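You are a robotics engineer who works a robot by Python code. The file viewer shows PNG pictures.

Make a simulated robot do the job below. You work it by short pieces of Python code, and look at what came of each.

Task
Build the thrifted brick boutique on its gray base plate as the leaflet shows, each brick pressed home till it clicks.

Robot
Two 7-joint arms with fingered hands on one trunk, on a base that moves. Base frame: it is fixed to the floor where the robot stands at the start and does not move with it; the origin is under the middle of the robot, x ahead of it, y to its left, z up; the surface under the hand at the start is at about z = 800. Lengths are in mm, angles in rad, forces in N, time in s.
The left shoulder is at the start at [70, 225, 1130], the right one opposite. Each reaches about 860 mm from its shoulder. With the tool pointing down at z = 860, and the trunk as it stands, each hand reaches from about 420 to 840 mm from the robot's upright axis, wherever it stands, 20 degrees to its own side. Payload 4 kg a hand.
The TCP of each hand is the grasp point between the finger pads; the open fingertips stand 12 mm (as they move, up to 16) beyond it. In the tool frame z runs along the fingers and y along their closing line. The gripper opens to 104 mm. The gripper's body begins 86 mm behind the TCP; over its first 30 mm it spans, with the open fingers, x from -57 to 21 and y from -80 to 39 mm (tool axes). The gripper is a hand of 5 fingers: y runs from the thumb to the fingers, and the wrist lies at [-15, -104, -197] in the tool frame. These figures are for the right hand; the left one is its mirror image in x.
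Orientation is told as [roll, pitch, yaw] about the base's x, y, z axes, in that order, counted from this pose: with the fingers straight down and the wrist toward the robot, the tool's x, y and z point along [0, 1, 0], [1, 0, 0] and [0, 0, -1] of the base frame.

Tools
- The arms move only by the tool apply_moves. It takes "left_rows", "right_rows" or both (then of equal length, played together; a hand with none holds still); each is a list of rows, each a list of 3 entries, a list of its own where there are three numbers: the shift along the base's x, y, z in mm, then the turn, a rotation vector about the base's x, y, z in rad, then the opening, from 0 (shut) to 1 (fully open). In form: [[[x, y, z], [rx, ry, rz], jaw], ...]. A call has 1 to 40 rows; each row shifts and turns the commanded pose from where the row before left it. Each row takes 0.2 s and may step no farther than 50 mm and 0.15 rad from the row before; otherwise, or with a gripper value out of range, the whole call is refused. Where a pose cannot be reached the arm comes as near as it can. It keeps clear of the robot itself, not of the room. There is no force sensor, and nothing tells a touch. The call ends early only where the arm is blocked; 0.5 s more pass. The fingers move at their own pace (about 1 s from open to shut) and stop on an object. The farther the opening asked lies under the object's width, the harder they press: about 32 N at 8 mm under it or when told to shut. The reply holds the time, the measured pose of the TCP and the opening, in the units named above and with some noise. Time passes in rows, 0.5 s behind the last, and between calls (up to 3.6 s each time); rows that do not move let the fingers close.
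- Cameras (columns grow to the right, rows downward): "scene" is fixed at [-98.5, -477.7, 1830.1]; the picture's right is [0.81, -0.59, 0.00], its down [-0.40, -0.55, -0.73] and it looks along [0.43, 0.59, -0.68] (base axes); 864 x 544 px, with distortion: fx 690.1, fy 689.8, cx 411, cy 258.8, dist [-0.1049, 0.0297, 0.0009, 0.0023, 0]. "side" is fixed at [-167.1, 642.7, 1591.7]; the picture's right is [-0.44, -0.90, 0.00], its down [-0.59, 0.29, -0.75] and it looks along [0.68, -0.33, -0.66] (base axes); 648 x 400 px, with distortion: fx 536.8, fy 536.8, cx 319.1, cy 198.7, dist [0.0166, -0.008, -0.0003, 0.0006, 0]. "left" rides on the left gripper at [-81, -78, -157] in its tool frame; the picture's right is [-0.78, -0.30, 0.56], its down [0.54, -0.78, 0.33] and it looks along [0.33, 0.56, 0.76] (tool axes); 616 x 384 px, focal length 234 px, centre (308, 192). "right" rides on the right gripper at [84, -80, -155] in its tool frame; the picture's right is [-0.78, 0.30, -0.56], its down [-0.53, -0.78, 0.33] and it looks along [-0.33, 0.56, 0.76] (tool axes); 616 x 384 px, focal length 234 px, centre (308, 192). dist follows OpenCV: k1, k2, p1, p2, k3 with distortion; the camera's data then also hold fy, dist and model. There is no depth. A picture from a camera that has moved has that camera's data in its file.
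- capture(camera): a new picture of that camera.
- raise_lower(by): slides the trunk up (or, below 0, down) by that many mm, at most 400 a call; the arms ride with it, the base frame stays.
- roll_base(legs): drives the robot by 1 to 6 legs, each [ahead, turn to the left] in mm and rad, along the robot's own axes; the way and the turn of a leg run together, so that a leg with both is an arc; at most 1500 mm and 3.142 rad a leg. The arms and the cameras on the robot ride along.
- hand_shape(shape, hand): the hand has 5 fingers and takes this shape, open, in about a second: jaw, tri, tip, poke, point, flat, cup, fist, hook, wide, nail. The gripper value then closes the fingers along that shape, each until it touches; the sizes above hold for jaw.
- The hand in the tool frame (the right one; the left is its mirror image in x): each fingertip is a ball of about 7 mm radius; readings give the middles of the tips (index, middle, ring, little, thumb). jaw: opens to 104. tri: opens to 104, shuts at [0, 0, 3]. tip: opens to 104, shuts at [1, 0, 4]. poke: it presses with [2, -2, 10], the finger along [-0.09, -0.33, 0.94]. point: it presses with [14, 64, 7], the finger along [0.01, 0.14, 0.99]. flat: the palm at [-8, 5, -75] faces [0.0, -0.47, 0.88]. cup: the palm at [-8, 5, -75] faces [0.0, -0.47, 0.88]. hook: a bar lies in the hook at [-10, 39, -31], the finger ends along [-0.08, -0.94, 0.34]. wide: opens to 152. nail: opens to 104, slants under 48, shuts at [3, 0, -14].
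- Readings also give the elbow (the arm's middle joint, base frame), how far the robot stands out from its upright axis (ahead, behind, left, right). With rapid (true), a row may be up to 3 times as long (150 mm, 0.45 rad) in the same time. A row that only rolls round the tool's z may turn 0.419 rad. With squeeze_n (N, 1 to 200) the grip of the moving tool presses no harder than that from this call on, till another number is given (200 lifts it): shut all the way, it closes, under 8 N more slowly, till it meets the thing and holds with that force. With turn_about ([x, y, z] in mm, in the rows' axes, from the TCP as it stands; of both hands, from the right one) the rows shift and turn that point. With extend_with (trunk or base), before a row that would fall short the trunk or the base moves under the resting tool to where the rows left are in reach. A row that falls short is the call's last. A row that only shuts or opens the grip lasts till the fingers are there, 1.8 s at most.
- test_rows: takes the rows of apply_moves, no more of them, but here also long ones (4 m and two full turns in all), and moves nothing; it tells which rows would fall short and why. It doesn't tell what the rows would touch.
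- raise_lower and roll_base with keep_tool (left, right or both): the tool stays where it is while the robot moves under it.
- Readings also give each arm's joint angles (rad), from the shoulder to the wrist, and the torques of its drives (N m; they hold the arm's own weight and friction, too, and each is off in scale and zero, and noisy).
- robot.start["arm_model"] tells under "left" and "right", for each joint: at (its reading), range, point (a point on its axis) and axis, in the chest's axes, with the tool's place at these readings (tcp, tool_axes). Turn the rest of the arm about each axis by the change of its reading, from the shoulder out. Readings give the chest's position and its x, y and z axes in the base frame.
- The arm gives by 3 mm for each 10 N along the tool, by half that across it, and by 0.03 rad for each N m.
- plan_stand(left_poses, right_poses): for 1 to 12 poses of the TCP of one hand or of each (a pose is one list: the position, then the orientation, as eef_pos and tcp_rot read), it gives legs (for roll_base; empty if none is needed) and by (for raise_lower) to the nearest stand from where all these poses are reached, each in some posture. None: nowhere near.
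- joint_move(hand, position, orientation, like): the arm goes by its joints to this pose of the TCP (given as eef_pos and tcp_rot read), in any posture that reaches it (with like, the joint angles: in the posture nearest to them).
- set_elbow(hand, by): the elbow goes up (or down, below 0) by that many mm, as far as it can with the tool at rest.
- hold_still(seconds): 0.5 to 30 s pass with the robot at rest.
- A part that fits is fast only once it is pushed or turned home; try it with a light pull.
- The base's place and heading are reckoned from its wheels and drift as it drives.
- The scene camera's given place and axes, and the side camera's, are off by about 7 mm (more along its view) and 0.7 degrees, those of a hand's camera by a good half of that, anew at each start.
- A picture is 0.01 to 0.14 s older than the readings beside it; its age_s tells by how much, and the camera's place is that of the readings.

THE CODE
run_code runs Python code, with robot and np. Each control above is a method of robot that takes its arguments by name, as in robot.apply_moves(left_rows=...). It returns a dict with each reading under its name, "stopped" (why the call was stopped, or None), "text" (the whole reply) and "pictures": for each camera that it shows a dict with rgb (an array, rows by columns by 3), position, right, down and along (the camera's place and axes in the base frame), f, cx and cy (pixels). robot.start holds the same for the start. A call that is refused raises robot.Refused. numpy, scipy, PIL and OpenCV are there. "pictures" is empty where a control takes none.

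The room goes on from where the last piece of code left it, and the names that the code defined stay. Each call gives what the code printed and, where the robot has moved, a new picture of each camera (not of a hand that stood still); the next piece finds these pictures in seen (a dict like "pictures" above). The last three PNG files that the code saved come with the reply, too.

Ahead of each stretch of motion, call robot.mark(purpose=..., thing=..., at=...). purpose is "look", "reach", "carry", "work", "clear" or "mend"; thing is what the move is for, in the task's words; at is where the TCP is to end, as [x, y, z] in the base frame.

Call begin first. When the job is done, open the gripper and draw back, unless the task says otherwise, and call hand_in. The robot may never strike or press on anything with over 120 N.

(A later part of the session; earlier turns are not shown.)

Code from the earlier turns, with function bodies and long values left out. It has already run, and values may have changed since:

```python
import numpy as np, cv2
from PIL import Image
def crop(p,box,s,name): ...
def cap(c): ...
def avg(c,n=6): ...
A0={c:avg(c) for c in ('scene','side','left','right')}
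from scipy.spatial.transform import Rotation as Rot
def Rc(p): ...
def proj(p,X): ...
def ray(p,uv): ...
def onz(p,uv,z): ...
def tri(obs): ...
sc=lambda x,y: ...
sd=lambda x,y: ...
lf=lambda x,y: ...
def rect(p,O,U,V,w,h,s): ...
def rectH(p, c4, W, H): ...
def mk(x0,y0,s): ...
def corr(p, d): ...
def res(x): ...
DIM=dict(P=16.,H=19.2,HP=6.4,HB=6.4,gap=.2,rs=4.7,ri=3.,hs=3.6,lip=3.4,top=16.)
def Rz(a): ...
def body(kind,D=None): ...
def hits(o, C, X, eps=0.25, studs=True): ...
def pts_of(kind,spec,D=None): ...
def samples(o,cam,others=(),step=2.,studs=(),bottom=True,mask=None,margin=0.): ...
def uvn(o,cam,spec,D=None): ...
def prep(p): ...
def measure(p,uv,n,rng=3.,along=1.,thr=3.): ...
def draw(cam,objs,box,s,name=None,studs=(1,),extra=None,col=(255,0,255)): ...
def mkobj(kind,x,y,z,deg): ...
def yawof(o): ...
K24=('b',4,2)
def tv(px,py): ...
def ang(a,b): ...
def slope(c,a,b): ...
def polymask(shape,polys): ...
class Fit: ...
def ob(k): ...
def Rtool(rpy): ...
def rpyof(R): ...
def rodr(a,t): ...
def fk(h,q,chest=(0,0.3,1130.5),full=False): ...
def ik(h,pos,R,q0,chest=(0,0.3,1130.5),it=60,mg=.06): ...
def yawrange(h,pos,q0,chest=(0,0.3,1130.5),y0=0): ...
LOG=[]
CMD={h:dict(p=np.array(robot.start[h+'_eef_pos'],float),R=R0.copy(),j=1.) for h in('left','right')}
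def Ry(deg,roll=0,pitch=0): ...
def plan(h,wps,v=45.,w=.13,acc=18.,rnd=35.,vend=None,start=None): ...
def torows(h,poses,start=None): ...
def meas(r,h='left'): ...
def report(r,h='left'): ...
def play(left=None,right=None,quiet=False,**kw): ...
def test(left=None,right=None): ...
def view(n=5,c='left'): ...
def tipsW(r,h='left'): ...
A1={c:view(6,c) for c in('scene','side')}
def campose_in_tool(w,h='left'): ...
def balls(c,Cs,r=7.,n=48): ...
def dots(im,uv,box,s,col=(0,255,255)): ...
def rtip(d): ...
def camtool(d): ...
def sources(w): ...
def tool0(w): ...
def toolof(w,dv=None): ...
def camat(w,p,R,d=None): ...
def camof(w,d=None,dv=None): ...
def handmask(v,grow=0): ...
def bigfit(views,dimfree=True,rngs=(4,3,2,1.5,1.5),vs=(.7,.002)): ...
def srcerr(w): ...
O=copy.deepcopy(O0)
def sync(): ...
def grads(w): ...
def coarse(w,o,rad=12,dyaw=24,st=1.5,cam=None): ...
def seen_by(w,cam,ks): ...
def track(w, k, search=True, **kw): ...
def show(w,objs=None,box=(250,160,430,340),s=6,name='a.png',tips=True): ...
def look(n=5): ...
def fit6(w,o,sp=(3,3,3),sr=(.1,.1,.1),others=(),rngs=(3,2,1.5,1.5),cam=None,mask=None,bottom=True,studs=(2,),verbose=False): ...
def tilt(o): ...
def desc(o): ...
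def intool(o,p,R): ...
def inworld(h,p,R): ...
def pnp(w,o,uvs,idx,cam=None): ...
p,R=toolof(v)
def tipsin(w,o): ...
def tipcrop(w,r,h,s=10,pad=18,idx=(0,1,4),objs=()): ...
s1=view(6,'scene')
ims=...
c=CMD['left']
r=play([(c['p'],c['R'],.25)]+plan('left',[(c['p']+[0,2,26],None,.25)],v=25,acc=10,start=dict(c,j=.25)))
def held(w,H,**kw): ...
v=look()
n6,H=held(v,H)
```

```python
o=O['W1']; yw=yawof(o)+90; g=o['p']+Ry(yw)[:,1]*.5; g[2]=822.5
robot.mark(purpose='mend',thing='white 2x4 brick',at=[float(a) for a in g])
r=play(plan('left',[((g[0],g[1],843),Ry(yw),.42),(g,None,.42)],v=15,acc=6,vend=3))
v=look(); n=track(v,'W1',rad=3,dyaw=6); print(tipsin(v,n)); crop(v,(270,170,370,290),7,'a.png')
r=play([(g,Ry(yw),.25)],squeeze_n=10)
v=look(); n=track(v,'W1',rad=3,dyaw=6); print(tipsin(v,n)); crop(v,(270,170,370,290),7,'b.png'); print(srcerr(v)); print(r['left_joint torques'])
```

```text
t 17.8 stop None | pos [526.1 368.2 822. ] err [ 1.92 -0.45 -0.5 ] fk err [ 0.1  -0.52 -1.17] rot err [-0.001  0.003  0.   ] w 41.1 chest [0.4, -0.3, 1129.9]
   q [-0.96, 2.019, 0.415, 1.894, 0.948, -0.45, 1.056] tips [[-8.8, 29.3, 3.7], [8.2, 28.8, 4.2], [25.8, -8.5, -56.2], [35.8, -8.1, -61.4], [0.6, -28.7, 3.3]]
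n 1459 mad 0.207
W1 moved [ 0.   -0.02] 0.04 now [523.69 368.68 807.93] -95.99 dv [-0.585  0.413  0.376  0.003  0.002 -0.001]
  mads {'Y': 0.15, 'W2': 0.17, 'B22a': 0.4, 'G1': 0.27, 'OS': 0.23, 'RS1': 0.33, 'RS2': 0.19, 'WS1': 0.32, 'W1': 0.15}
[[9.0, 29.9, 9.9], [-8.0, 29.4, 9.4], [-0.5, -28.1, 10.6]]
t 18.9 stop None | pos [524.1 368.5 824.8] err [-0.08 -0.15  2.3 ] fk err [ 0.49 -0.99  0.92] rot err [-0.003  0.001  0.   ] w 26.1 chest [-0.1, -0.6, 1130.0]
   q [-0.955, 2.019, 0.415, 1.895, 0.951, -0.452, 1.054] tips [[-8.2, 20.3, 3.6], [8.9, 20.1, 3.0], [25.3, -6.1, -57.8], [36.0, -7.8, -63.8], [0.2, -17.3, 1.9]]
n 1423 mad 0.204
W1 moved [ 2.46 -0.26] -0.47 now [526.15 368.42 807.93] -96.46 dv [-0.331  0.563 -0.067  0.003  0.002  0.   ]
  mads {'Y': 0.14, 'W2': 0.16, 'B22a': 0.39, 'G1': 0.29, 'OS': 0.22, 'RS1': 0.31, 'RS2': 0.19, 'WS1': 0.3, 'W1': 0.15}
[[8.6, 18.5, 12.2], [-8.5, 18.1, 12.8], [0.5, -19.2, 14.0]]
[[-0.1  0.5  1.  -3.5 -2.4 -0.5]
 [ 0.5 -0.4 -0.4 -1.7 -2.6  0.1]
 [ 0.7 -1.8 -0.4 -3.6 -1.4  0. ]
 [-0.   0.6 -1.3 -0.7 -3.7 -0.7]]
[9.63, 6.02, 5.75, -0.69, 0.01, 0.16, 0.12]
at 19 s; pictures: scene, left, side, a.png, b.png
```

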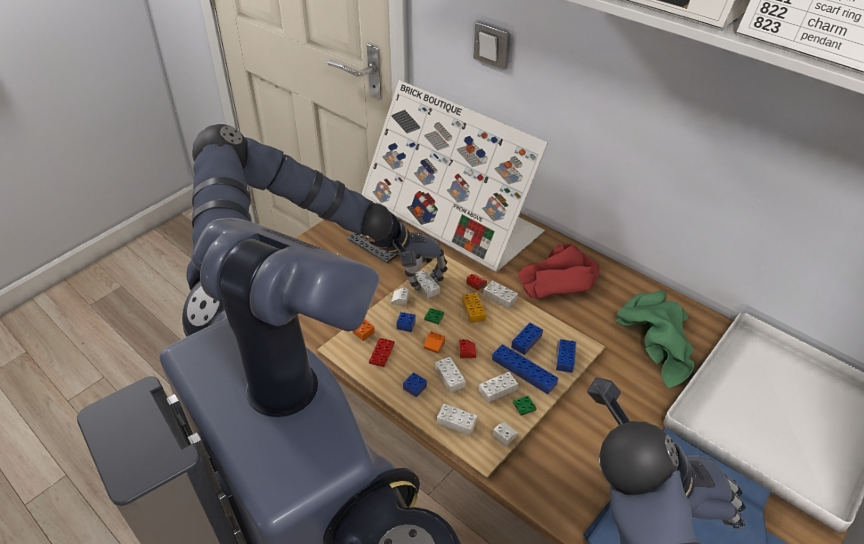

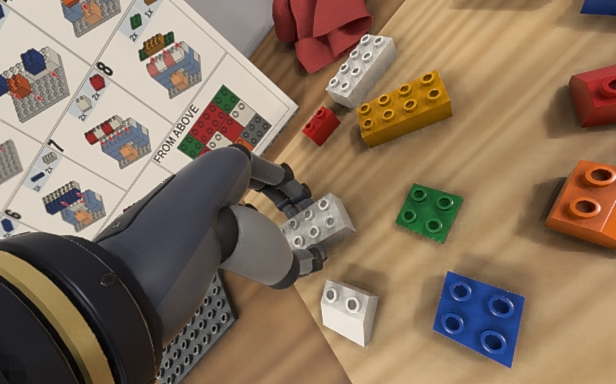

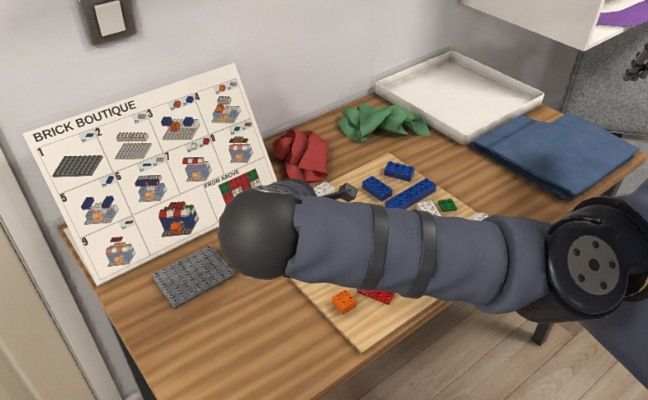

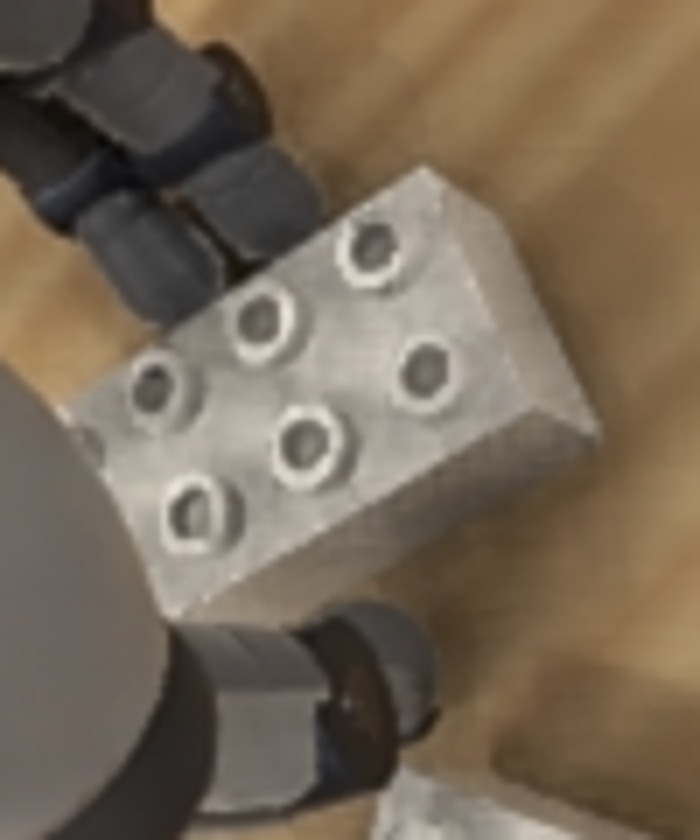

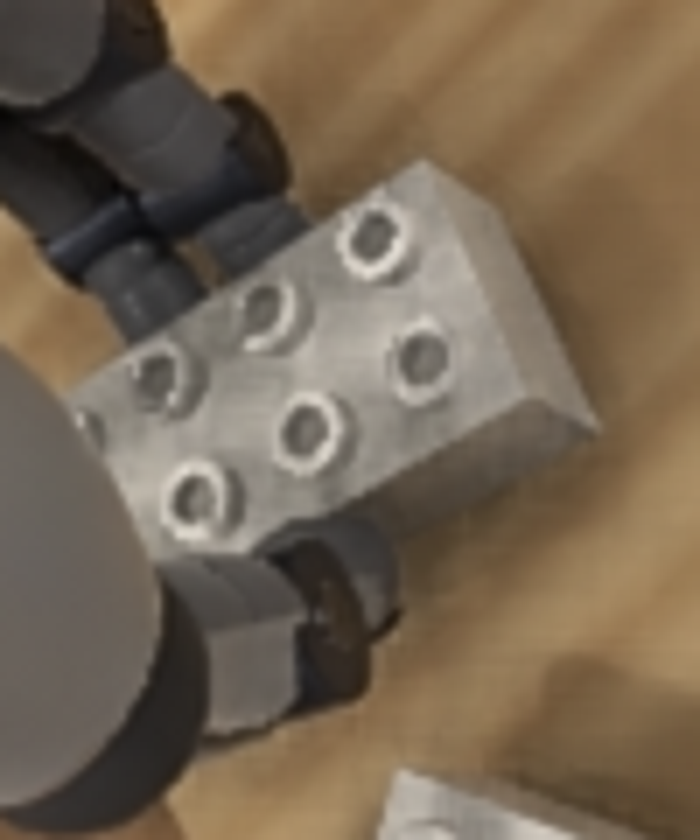

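```python
p,R=toolof(v); H=intool(n,p,R); O['W1']['on']='hand'
robot.mark(purpose='carry',thing='white 2x4 brick',at=[565,600,826])
c=CMD['left']
r=play(plan('left',[(c['p']+[0,2,24],None,.25)],v=15,acc=6))
v=look(); n6,H=held(v,H); show(v,[n6]); crop(v,(270,170,370,290),7,'b.png')
```

```text
t 20.1 stop None | pos [523.7 370.8 845.4] err [-0.48  0.15 -1.1 ] fk err [-0.18 -0.36 -0.82] rot err [0. 0. 0.] w 24.5 chest [0.3, -0.3, 1129.9]
   q [-0.848, 2.014, 0.361, 1.918, 1.049, -0.471, 0.972] tips [[-9.0, 20.2, 4.0], [7.6, 20.0, 3.6], [25.3, -6.1, -57.8], [36.0, -7.8, -63.8], [0.0, -21.2, 3.7]]
held p [529.38 373.28 829.53] yaw -105.55 tilt [0.5  2.26] sd [0.45 0.49 0.91 0.89 0.62 0.47] mad 0.52 n 142
   in tool [ 3.33  5.31 15.69] tips in brick [[9.2, 16.8, 11.9], [-7.1, 13.9, 11.7], [7.2, -25.5, 12.5]]
at 20 s; pictures: scene, left, side, a.png, b.png
```

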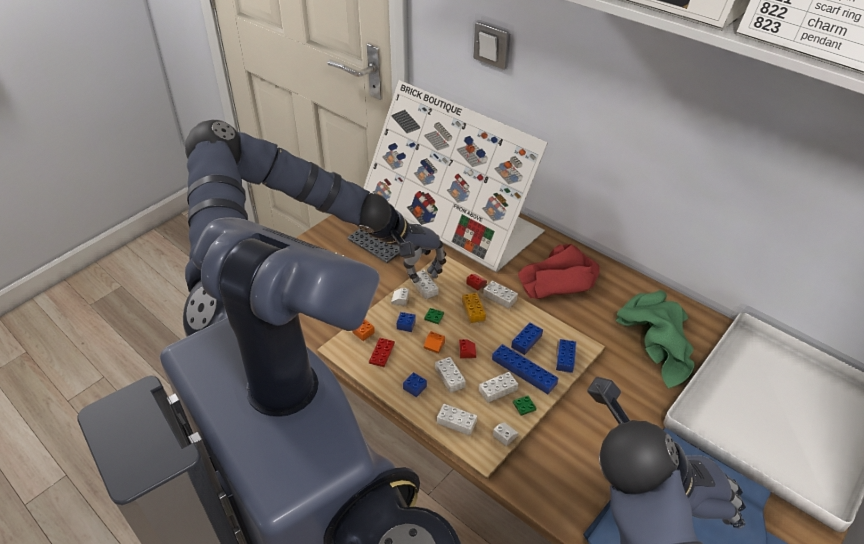

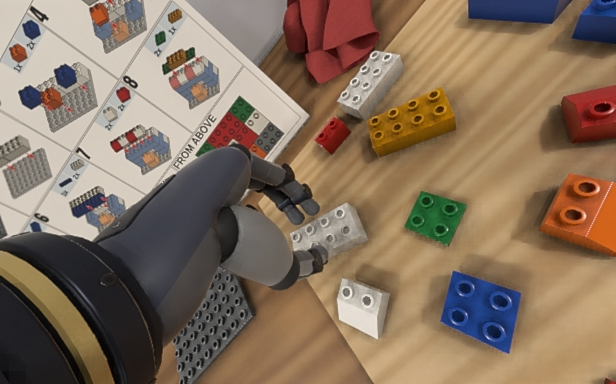

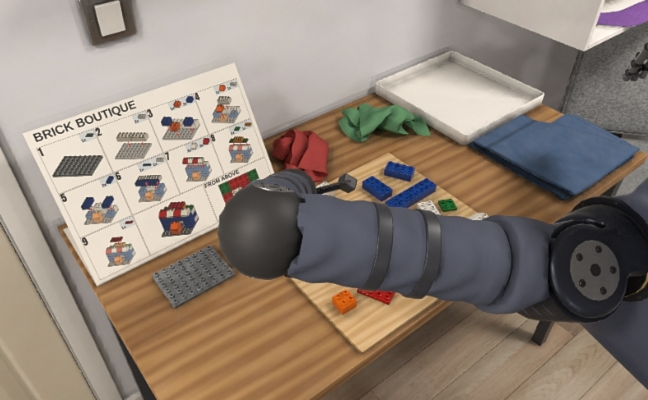

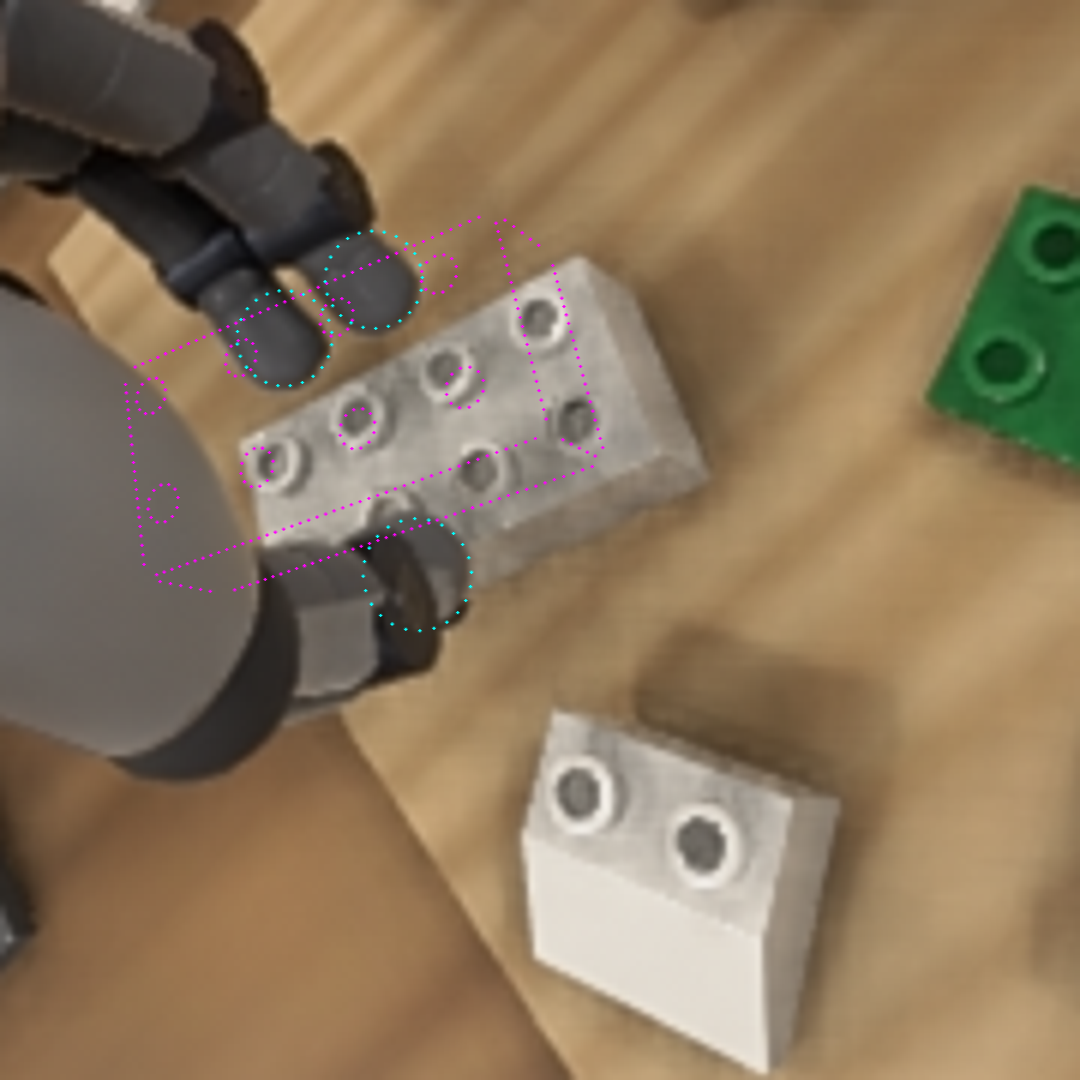

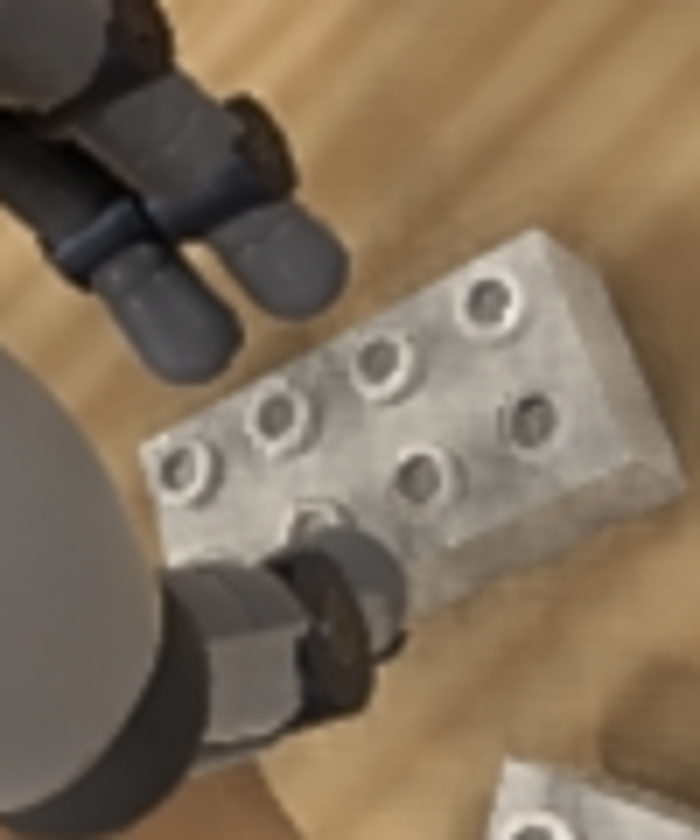

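```python
O['W1']['on']='board'; n=track(v,'W1')
o=O['W1']; yw=yawof(o)+90; g=o['p']+Ry(yw)[:,1]*7; g[2]=821.5
robot.mark(purpose='mend',thing='white 2x4 brick',at=[float(a) for a in g])
r=play(plan('left',[((g[0],g[1],843),Ry(yw),.48),(g,None,.48)],v=15,acc=6,vend=3))
v=look(); n=track(v,'W1',rad=3,dyaw=6); print(tipsin(v,n)); print(r['left_joint torques'])
r=play([(g,Ry(yw),34/104)])
v=look(); n=track(v,'W1',rad=8,dyaw=9); print(tipsin(v,n)); crop(v,(270,170,370,290),7,'b.png'); print(srcerr(v)); print(r['left_joint torques'])
```

```text
n 1527 mad 0.182
W1 moved [-2.68  0.62] -3.15 now [523.47 369.04 807.93] -99.61 dv [-0.183 -0.294  0.243 -0.     0.003 -0.001]
  mads {'Y': 0.15, 'W2': 0.16, 'B24a': 0.14, 'B22a': 0.42, 'G1': 0.32, 'OS': 0.16, 'RS1': 0.24, 'RS2': 0.21, 'WS1': 0.23, 'W1': 0.14}
t 21.4 stop None | pos [531.  367.1 822.6] err [ 0.63 -0.77  1.1 ] fk err [ 0.63 -0.55 -0.74] rot err [ 0.     0.001 -0.001] w 48.5 chest [0.2, -0.4, 1130.0]
   q [-0.958, 2.054, 0.389, 1.854, 1.028, -0.374, 0.951] tips [[-9.2, 32.5, 4.8], [8.1, 32.1, 4.0], [24.6, -7.2, -54.8], [37.0, -8.2, -62.2], [-0.5, -32.5, 3.3]]
n 1490 mad 0.22
W1 moved [0.07 0.  ] -0.11 now [523.53 369.04 807.93] -99.72 dv [-0.061  0.404  0.455  0.002  0.002 -0.002]
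  mads {'Y': 0.15, 'W2': 0.18, 'B22a': 0.39, 'G1': 0.3, 'OS': 0.24, 'RS1': 0.34, 'RS2': 0.2, 'WS1': 0.28, 'W1': 0.2}
[[9.7, 40.3, 8.7], [-7.6, 39.9, 9.5], [0.9, -24.7, 10.4]]
[11.67, 5.94, 6.82, -1.5, -0.25, 0.26, 0.16]
t 22.8 stop None | pos [530.8 367.2 822.6] err [ 0.43 -0.67  1.1 ] fk err [ 1.27 -0.82  0.12] rot err [ 0.002  0.003 -0.004] w 33.5 chest [0.2, -0.4, 1129.9]
   q [-0.956, 2.056, 0.389, 1.854, 1.03, -0.375, 0.949] tips [[-9.3, 24.4, 3.6], [8.5, 23.9, 3.8], [25.2, -7.7, -55.6], [36.2, -7.2, -61.7], [0.4, -24.7, 3.3]]
n 1456 mad 0.213
W1 moved [ 8.08 -1.63] -0.83 now [531.61 367.41 807.93] -100.55 dv [-0.364  0.511  0.213  0.002  0.002 -0.   ]
  mads {'Y': 0.14, 'W2': 0.19, 'B22a': 0.42, 'G1': 0.3, 'OS': 0.26, 'RS1': 0.32, 'RS2': 0.23, 'WS1': 0.26, 'W1': 0.15}
[[9.1, 23.8, 10.0], [-8.6, 23.1, 9.8], [0.1, -25.4, 10.5]]
[[-0.1 -0.2  1.  -0.2 -0.8 -1.4]
 [ 0.7 -0.3  0.  -1.  -3.6  0. ]
 [ 0.5 -1.1 -1.7 -4.  -2.1  1.7]
 [-0.6  0.5 -0.1 -1.6 -3.5  2.9]]
[11.34, 5.83, 6.6, -1.25, -0.24, 0.29, 0.21]
at 23 s; pictures: scene, left, side, b.png
```

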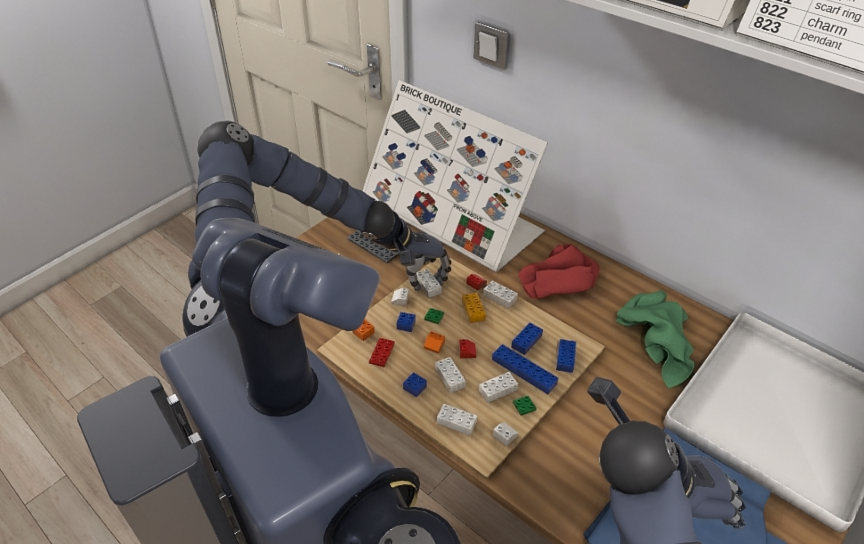

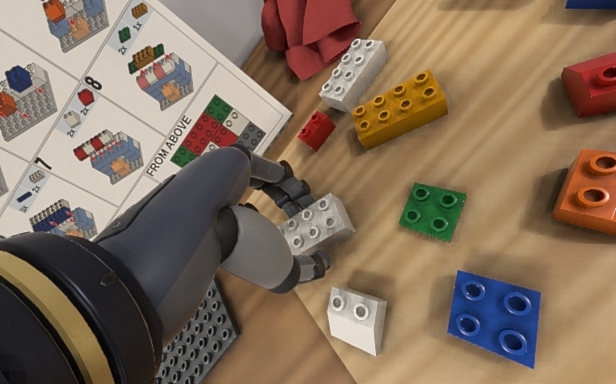

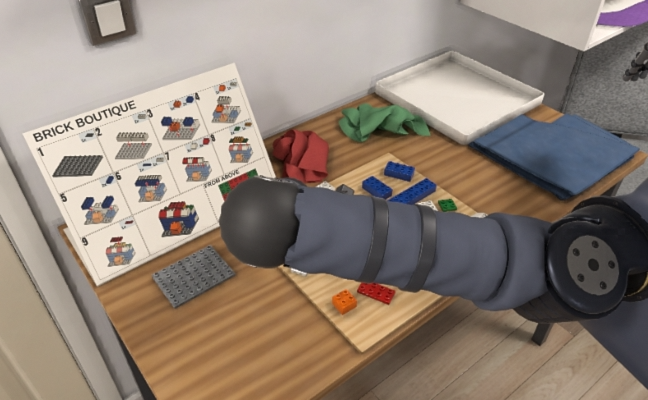

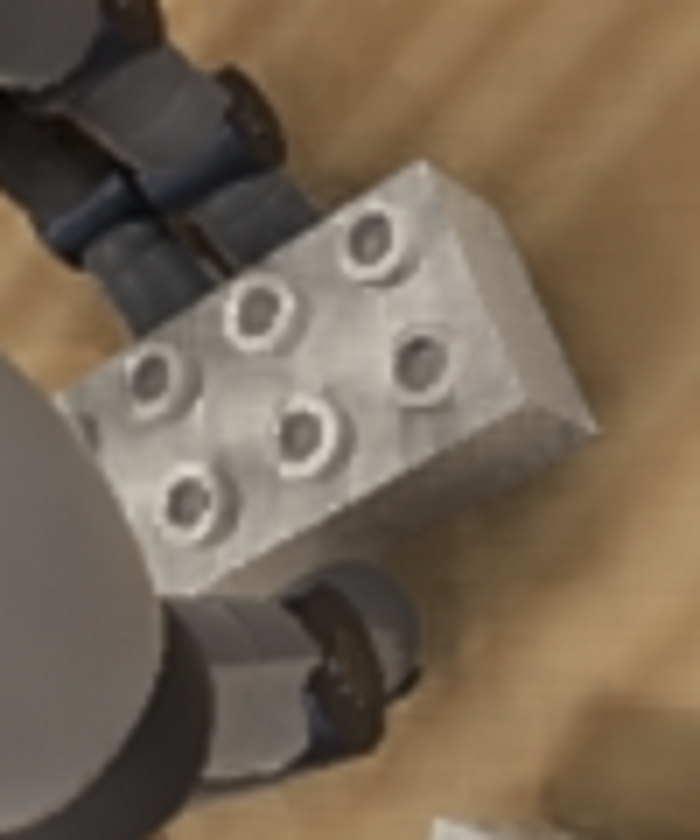

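```python
r=play([(g,Ry(yw),0.)],squeeze_n=5)
v=look(); n=track(v,'W1',rad=5,dyaw=9); print(tipsin(v,n)); crop(v,(270,170,370,290),7,'b.png'); print(srcerr(v)); print(r['left_joint torques'])
n6=fit6(v,n); print(desc(n6))
```

```text
t 23.5 stop None | pos [532.5 367.8 822.4] err [ 2.13 -0.07  0.9 ] fk err [ 1.84 -1.29  2.31] rot err [ 0.001 -0.005 -0.002] w 21.0 chest [0.2, -0.9, 1130.6]
   q [-0.951, 2.056, 0.387, 1.855, 1.031, -0.375, 0.948] tips [[-9.3, 18.9, 3.7], [8.2, 18.0, 4.8], [25.2, -7.7, -55.6], [36.2, -7.2, -61.7], [0.5, -21.3, 3.8]]
n 1444 mad 0.215
W1 moved [-0.34  0.05] 0.28 now [531.27 367.45 807.93] -100.27 dv [-0.131  0.165  0.338  0.002  0.003  0.   ]
  mads {'Y': 0.14, 'W2': 0.18, 'B22a': 0.39, 'G1': 0.31, 'OS': 0.28, 'RS1': 0.3, 'RS2': 0.21, 'WS1': 0.26, 'W1': 0.16}
[[9.2, 19.6, 12.0], [-8.2, 18.5, 10.9], [-0.2, -20.7, 11.9]]
[[ 0.7  0.6 -1.2 -0.7 -5.1  0.5]
 [ 0.4 -0.7  0.2 -0.9 -2.3 -0.5]
 [-0.7 -0.4  0.1 -3.1 -0.6 -0.7]
 [-1.5  0.6 -2.1 -1.9  0.2  2.7]]
[8.28, 6.34, 4.47, -0.1, 0.13, 0.05, 0.07]
p [531.36 367.44 808.27] yaw -100.21 tilt [0.6  0.24] sd [0.2  0.33 0.5  0.44 0.35 0.26] mad 0.13 n 154
at 24 s; pictures: scene, left, side, b.png
```

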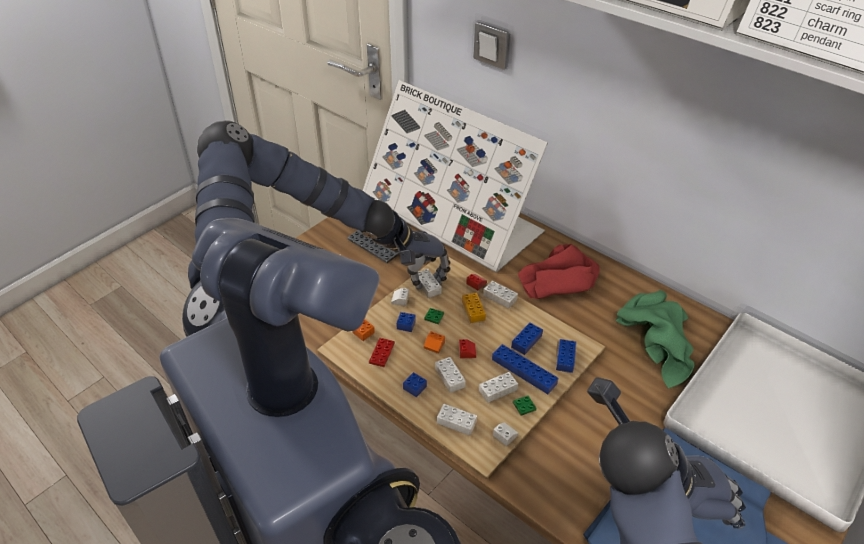

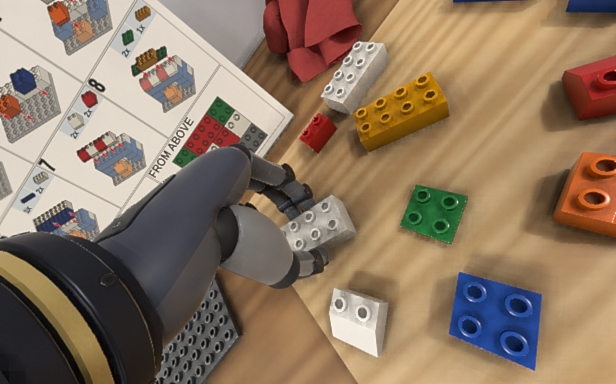

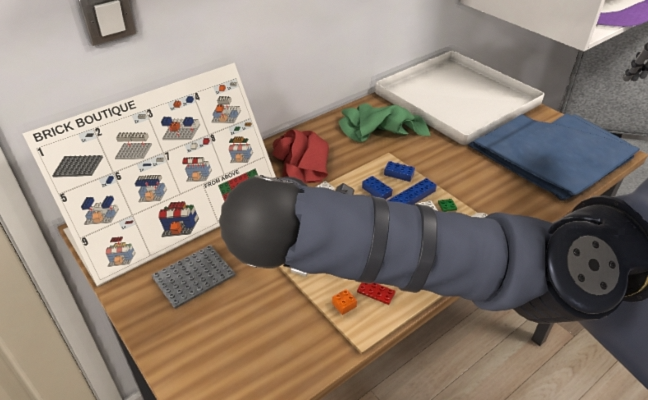

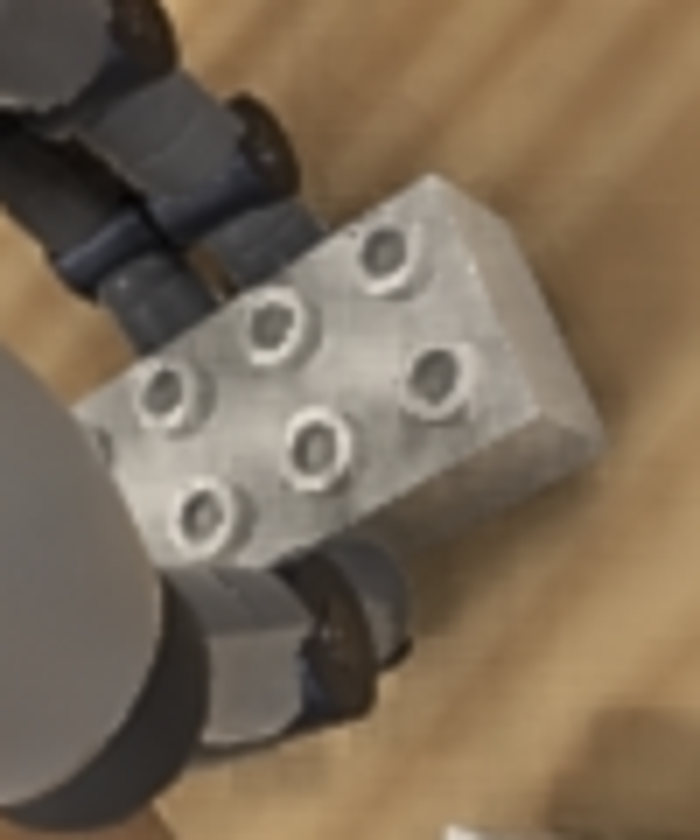

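```python
p,R=toolof(v); H=intool(n6,p,R); O['W1']['on']='hand'
robot.mark(purpose='carry',thing='white 2x4 brick',at=[565,600,826])
c=CMD['left']
r=play(plan('left',[(c['p']+[0,2,24],None,0.)],v=15,acc=6))
v=look(); n6,H=held(v,H); show(v,[n6]); crop(v,(270,170,370,290),7,'b.png')
```

```text
t 24.8 stop None | pos [530.9 368.9 844.7] err [ 0.53 -0.97 -0.8 ] fk err [ 0.56 -1.    0.49] rot err [-0.    -0.001 -0.003] w 16.6 chest [0.7, -0.5, 1130.5]
   q [-0.841, 2.063, 0.321, 1.878, 1.147, -0.386, 0.862] tips [[-9.5, 11.5, 5.6], [9.3, 16.0, 3.8], [24.1, -8.4, -60.8], [36.5, -8.0, -67.4], [1.0, -22.8, 3.6]]
held p [526.36 368.38 825.99] yaw -107.09 tilt [-1.68 -0.34] sd [0.22 0.24 0.53 0.38 0.39 0.26] mad 0.13 n 149
   in tool [-0.84 -4.79 19.2 ] tips in brick [[6.6, 16.9, 14.1], [-12.6, 18.9, 16.0], [0.6, -18.6, 15.1]]
at 25 s; pictures: scene, left, side, a.png, b.png
```

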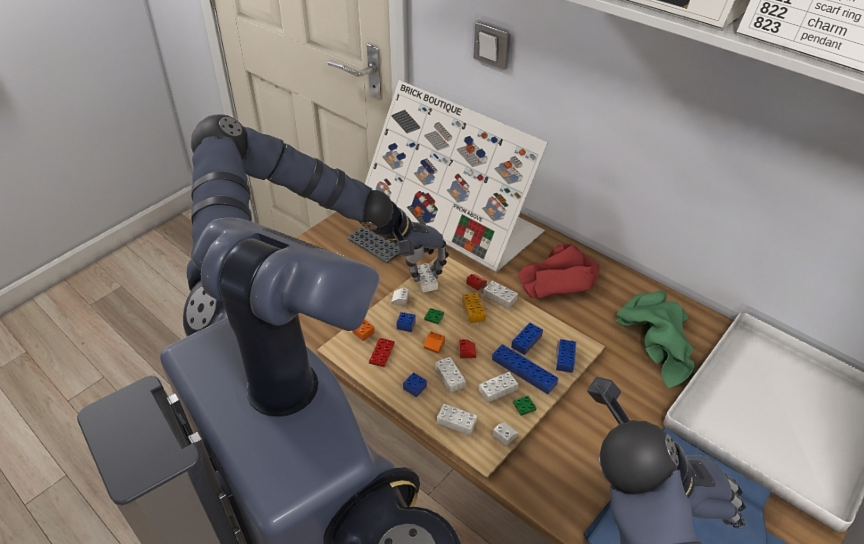

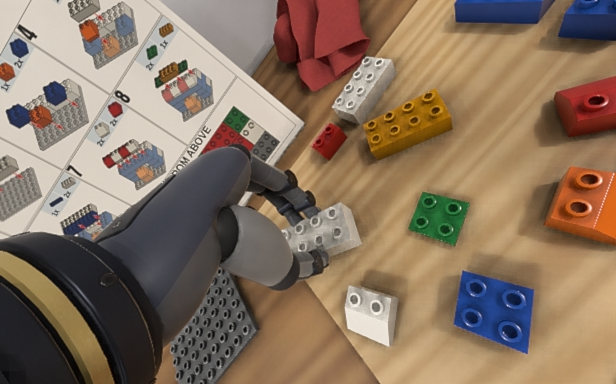

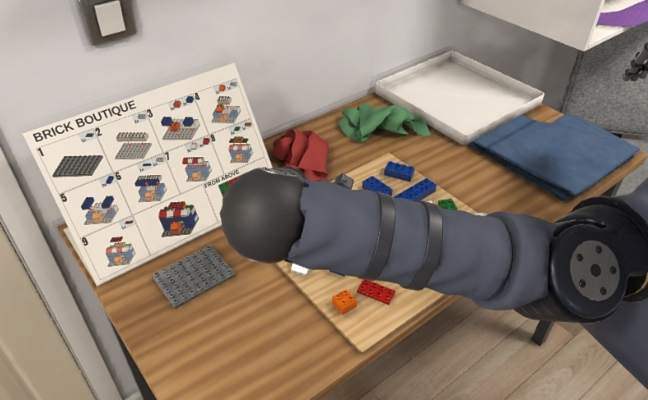

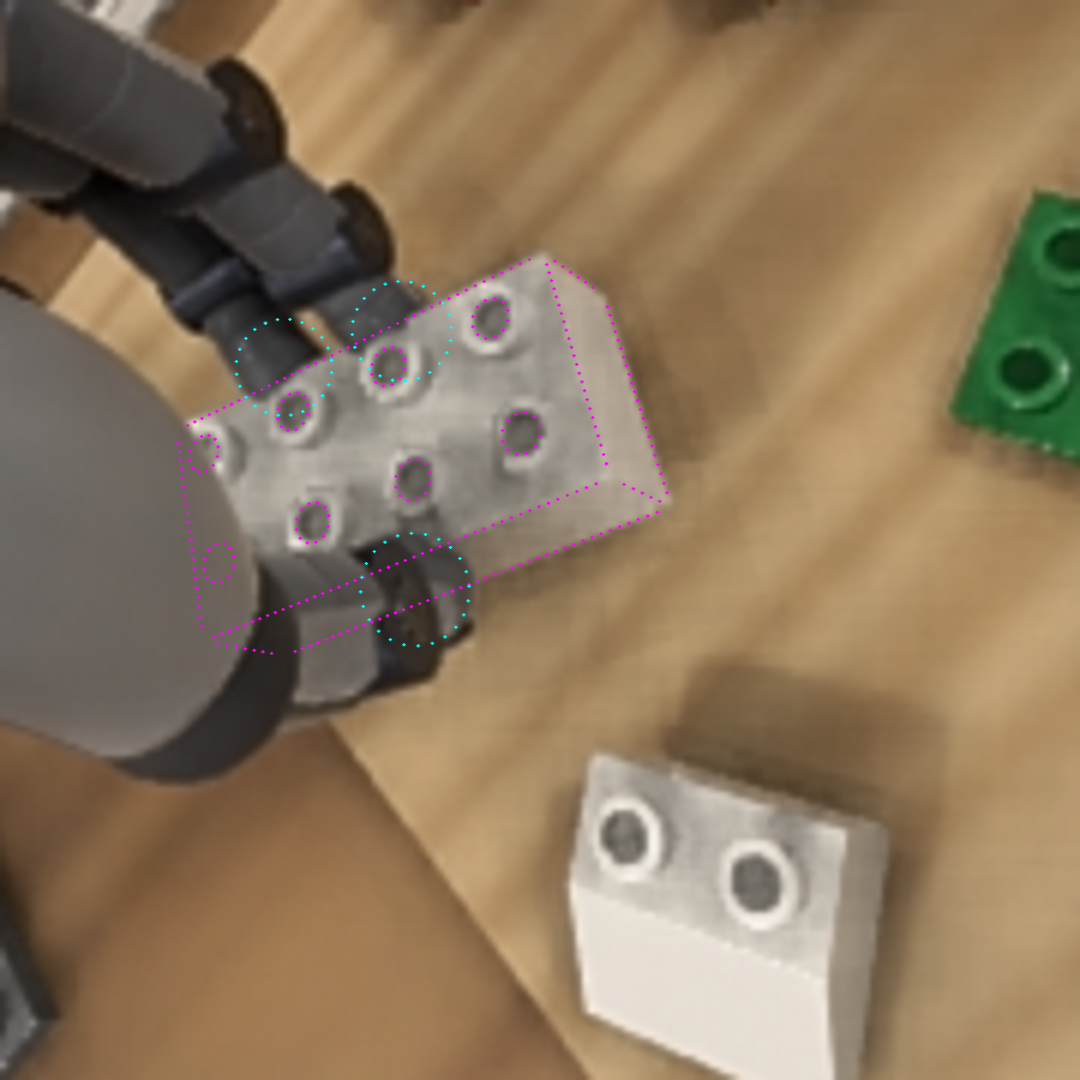

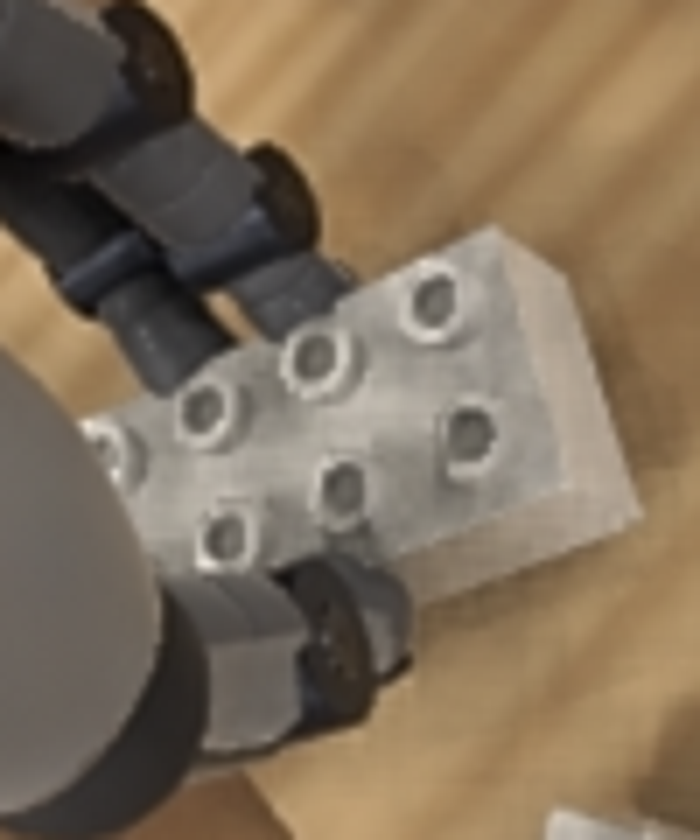

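```python
lib9=r'''
LV=19.2
def slot(kind,cu,cv,lev,rot=0,dz=0.,B=None):
    # cu, cv: centre in studs from the plate's middle; lev: layers under it
    B=B or O['base']
    return dict(kind=kind,p=B['p']+B['R']@np.array([16*cu,16*cv,DIM['HB']+lev*LV+dz]),R=B['R']@Rz(np.radians(rot)))
def toolfor(t,H):
    R=t['R']@H['R'].T; return t['p']-R@H['p'],R
'''
open('lib9.py','w').write(lib9); exec(lib9)
T=slot(K24,2,2,0,dz=12); g,Rg=toolfor(T,H); print(g,np.degrees(rpyof(Rg)))
robot.mark(purpose='carry',thing='white 2x4 brick',at=[float(g[0]),float(g[1]),float(g[2]-12)])
pl=plan('left',[(g+[0,0,10],Rg,0.),(g,None,0.)],v=40,acc=14,rnd=10,vend=4); print(len(pl))
r=play(pl)
v=look(); n6,H=held(v,H); show(v,[n6,O['base']],box=(230,150,430,350),s=5.5)
```

```text
[582.135 538.298 835.96 ] [ 0.068 -1.708 19.468]
8
t 26.9 stop None | pos [582.3 537.7 835.4] err [ 0.17 -0.6  -0.56] fk err [ 0.16 -1.2  -0.48] rot err [ 0.005  0.001 -0.005] w 16.4 chest [0.7, -0.5, 1130.5]
   q [-0.983, 2.073, 0.33, 1.445, 1.318, -0.386, 0.965] tips [[-9.3, 11.7, 3.8], [9.3, 16.0, 3.8], [25.2, -4.9, -64.1], [36.6, -6.3, -69.9], [1.9, -22.9, 4.0]]
held p [578.07 536.32 816.14] yaw -79.82 tilt [-0.41  0.25] sd [0.22 0.25 0.48 0.39 0.39 0.28] mad 0.13 n 150
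   in tool [-0.38 -4.98 18.99] tips in brick [[6.3, 17.3, 15.8], [-12.8, 18.6, 15.9], [0.6, -18.6, 14.3]]
at 27 s; pictures: scene, left, side, a.png
```

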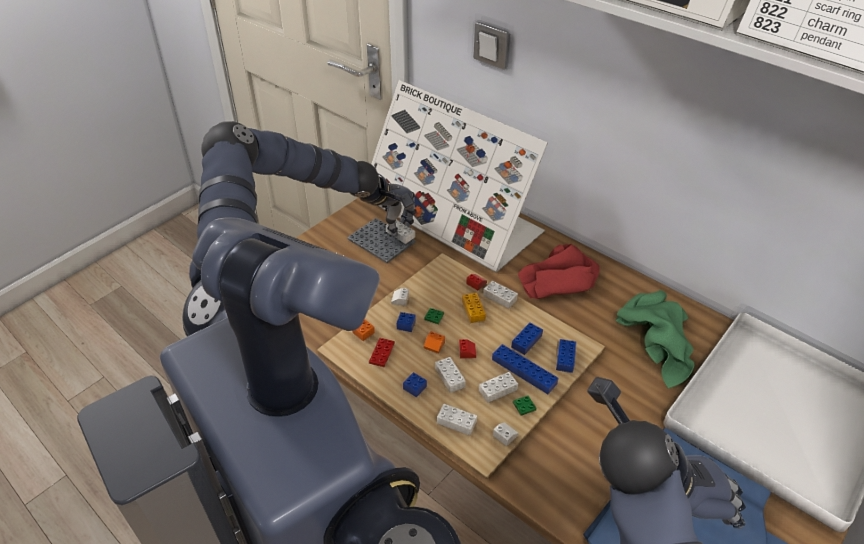

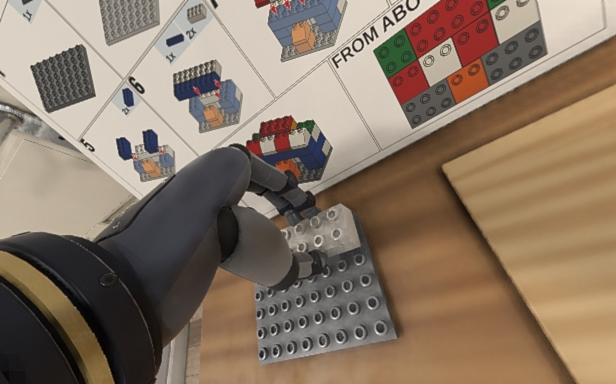

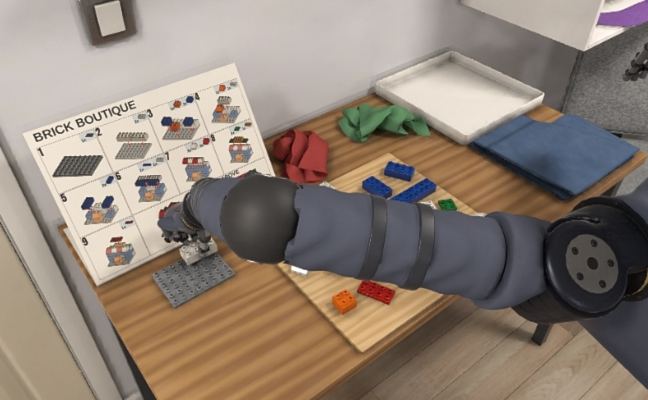

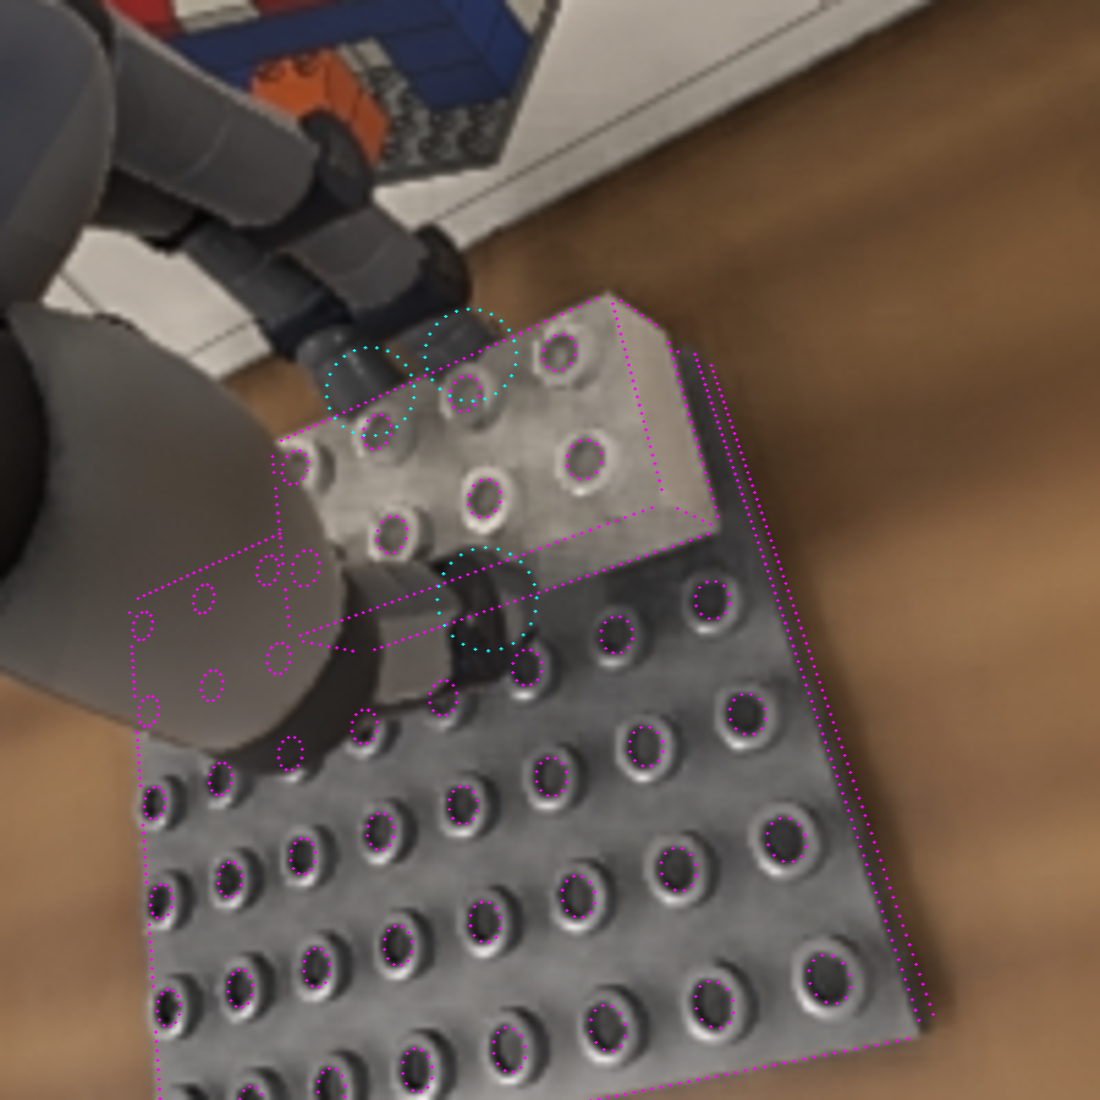

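```python
lib10=r'''
BUILT={}
def built(B=None): return [slot(*s,B=B) for s in BUILT.values()]
def fitbase(w,occ=(),rngs=(3,2,1.5,1.5),free=.6,verbose=True,skip=()):
    # pose of the hand (dv) and of the plate with all that is built on it
    B0=O['base']
    bf=lambda x:dict(kind=B0['kind'],p=B0['p']+np.r_[x['b'][:2],0],R=Rz(x['b'][2])@B0['R'])
    F=Fit({'v':w.get('dv',np.zeros(6)),'b':np.zeros(3)},{'v':(np.zeros(6),[.5,.5,.8]+[.002]*3),'b':(np.zeros(3),[free,free,free/60])})
    cf=lambda x:camof(w,None,x['v']); oth=lambda x:[bf(x)]+built(bf(x))+list(occ)
    F.items.append(dict(view=w,key='base',cam=cf,obj=bf,deps=['v','b'],mask=w['mask'],studs=(2,),others=oth,bottom=False,margin=1.))
    for k,s_ in BUILT.items():
        if k not in skip: F.items.append(dict(view=w,key=k,cam=cf,obj=(lambda x,s_=s_:slot(*s_,B=bf(x))),deps=['v','b'],mask=w['mask'],studs=(2,),others=oth,bottom=False,margin=0.))
    F.run(rngs,verbose=False); w['dv']=F.x['v']; O['base']=bf(F.x)
    if verbose: print('base moved',F.x['b'][:2].round(2),np.degrees(F.x['b'][2]).round(2),'dv',w['dv'].round(4),'mads',{it['key']:(len(it['sp']),round(float(np.median(np.abs(it['r']))),2)) for it in F.items if len(it['sp'])})
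    return F
def relerr(n,T):
    e=(n['p']-T['p'])@T['R']; a=np.degrees(Rot.from_matrix(T['R'].T@n['R']).as_rotvec())
    print('   off slot (u,v,z)',e.round(2),'turn',a.round(2)); return e,a
def assess(H,sl,search=True,w=None,show_=True,**kw):
    w=w or look(); p,R=toolof(w); o=inworld(H,p,R)
    if search: o=coarse(w,o,rad=4.5,dyaw=9)
    fitbase(w,[o]); p,R=toolof(w)
    n=fit6(w,o,sp=(3,3,2),others=built(),**kw); h=intool(n,p,R); print('held',desc(n)); print('   in tool',h['p'].round(2),'tips in brick',tipsin(w,n))
    relerr(n,slot(*sl)); print('   tool err',(p-CMD['left']['p']).round(2),Rot.from_matrix(R@CMD['left']['R'].T).as_rotvec().round(4),'tq',w['read']['left_joint torques'][:4])
    if show_: show(w,[n,O['base']]+built(),box=(240,160,420,330),s=6)
    return w,n,h
'''
open('lib10.py','w').write(lib10); exec(lib10)
SL=(K24,2,2,0)
v,n6,H=assess(H,SL,w=v)
crop(v,(20,0,560,200),2.8,'b.png')
crop(v,(160,50,350,195),7,'c.png')
```

```text
base moved [-0.04  0.29] 0.02 dv [ 0.025 -0.202  0.073 -0.002  0.     0.   ] mads {'base': (483, 0.17)}
held p [578.08 536.09 816.22] yaw -79.80 tilt [-0.44  0.17] sd [0.22 0.26 0.48 0.39 0.39 0.28] mad 0.12 n 150
   in tool [-0.38 -4.98 18.99] tips in brick [[6.3, 17.3, 15.8], [-12.8, 18.7, 15.9], [0.6, -18.6, 14.3]]
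   off slot (u,v,z) [ 0.27 -0.39 11.6 ] turn [-0.43  0.18 -1.92]
   tool err [ 0.03 -0.45 -0.61] [ 0.002  0.002 -0.004] tq [14.12, 8.07, 7.04, -2.96]
at 27 s; pictures: a.png, b.png, c.png
```

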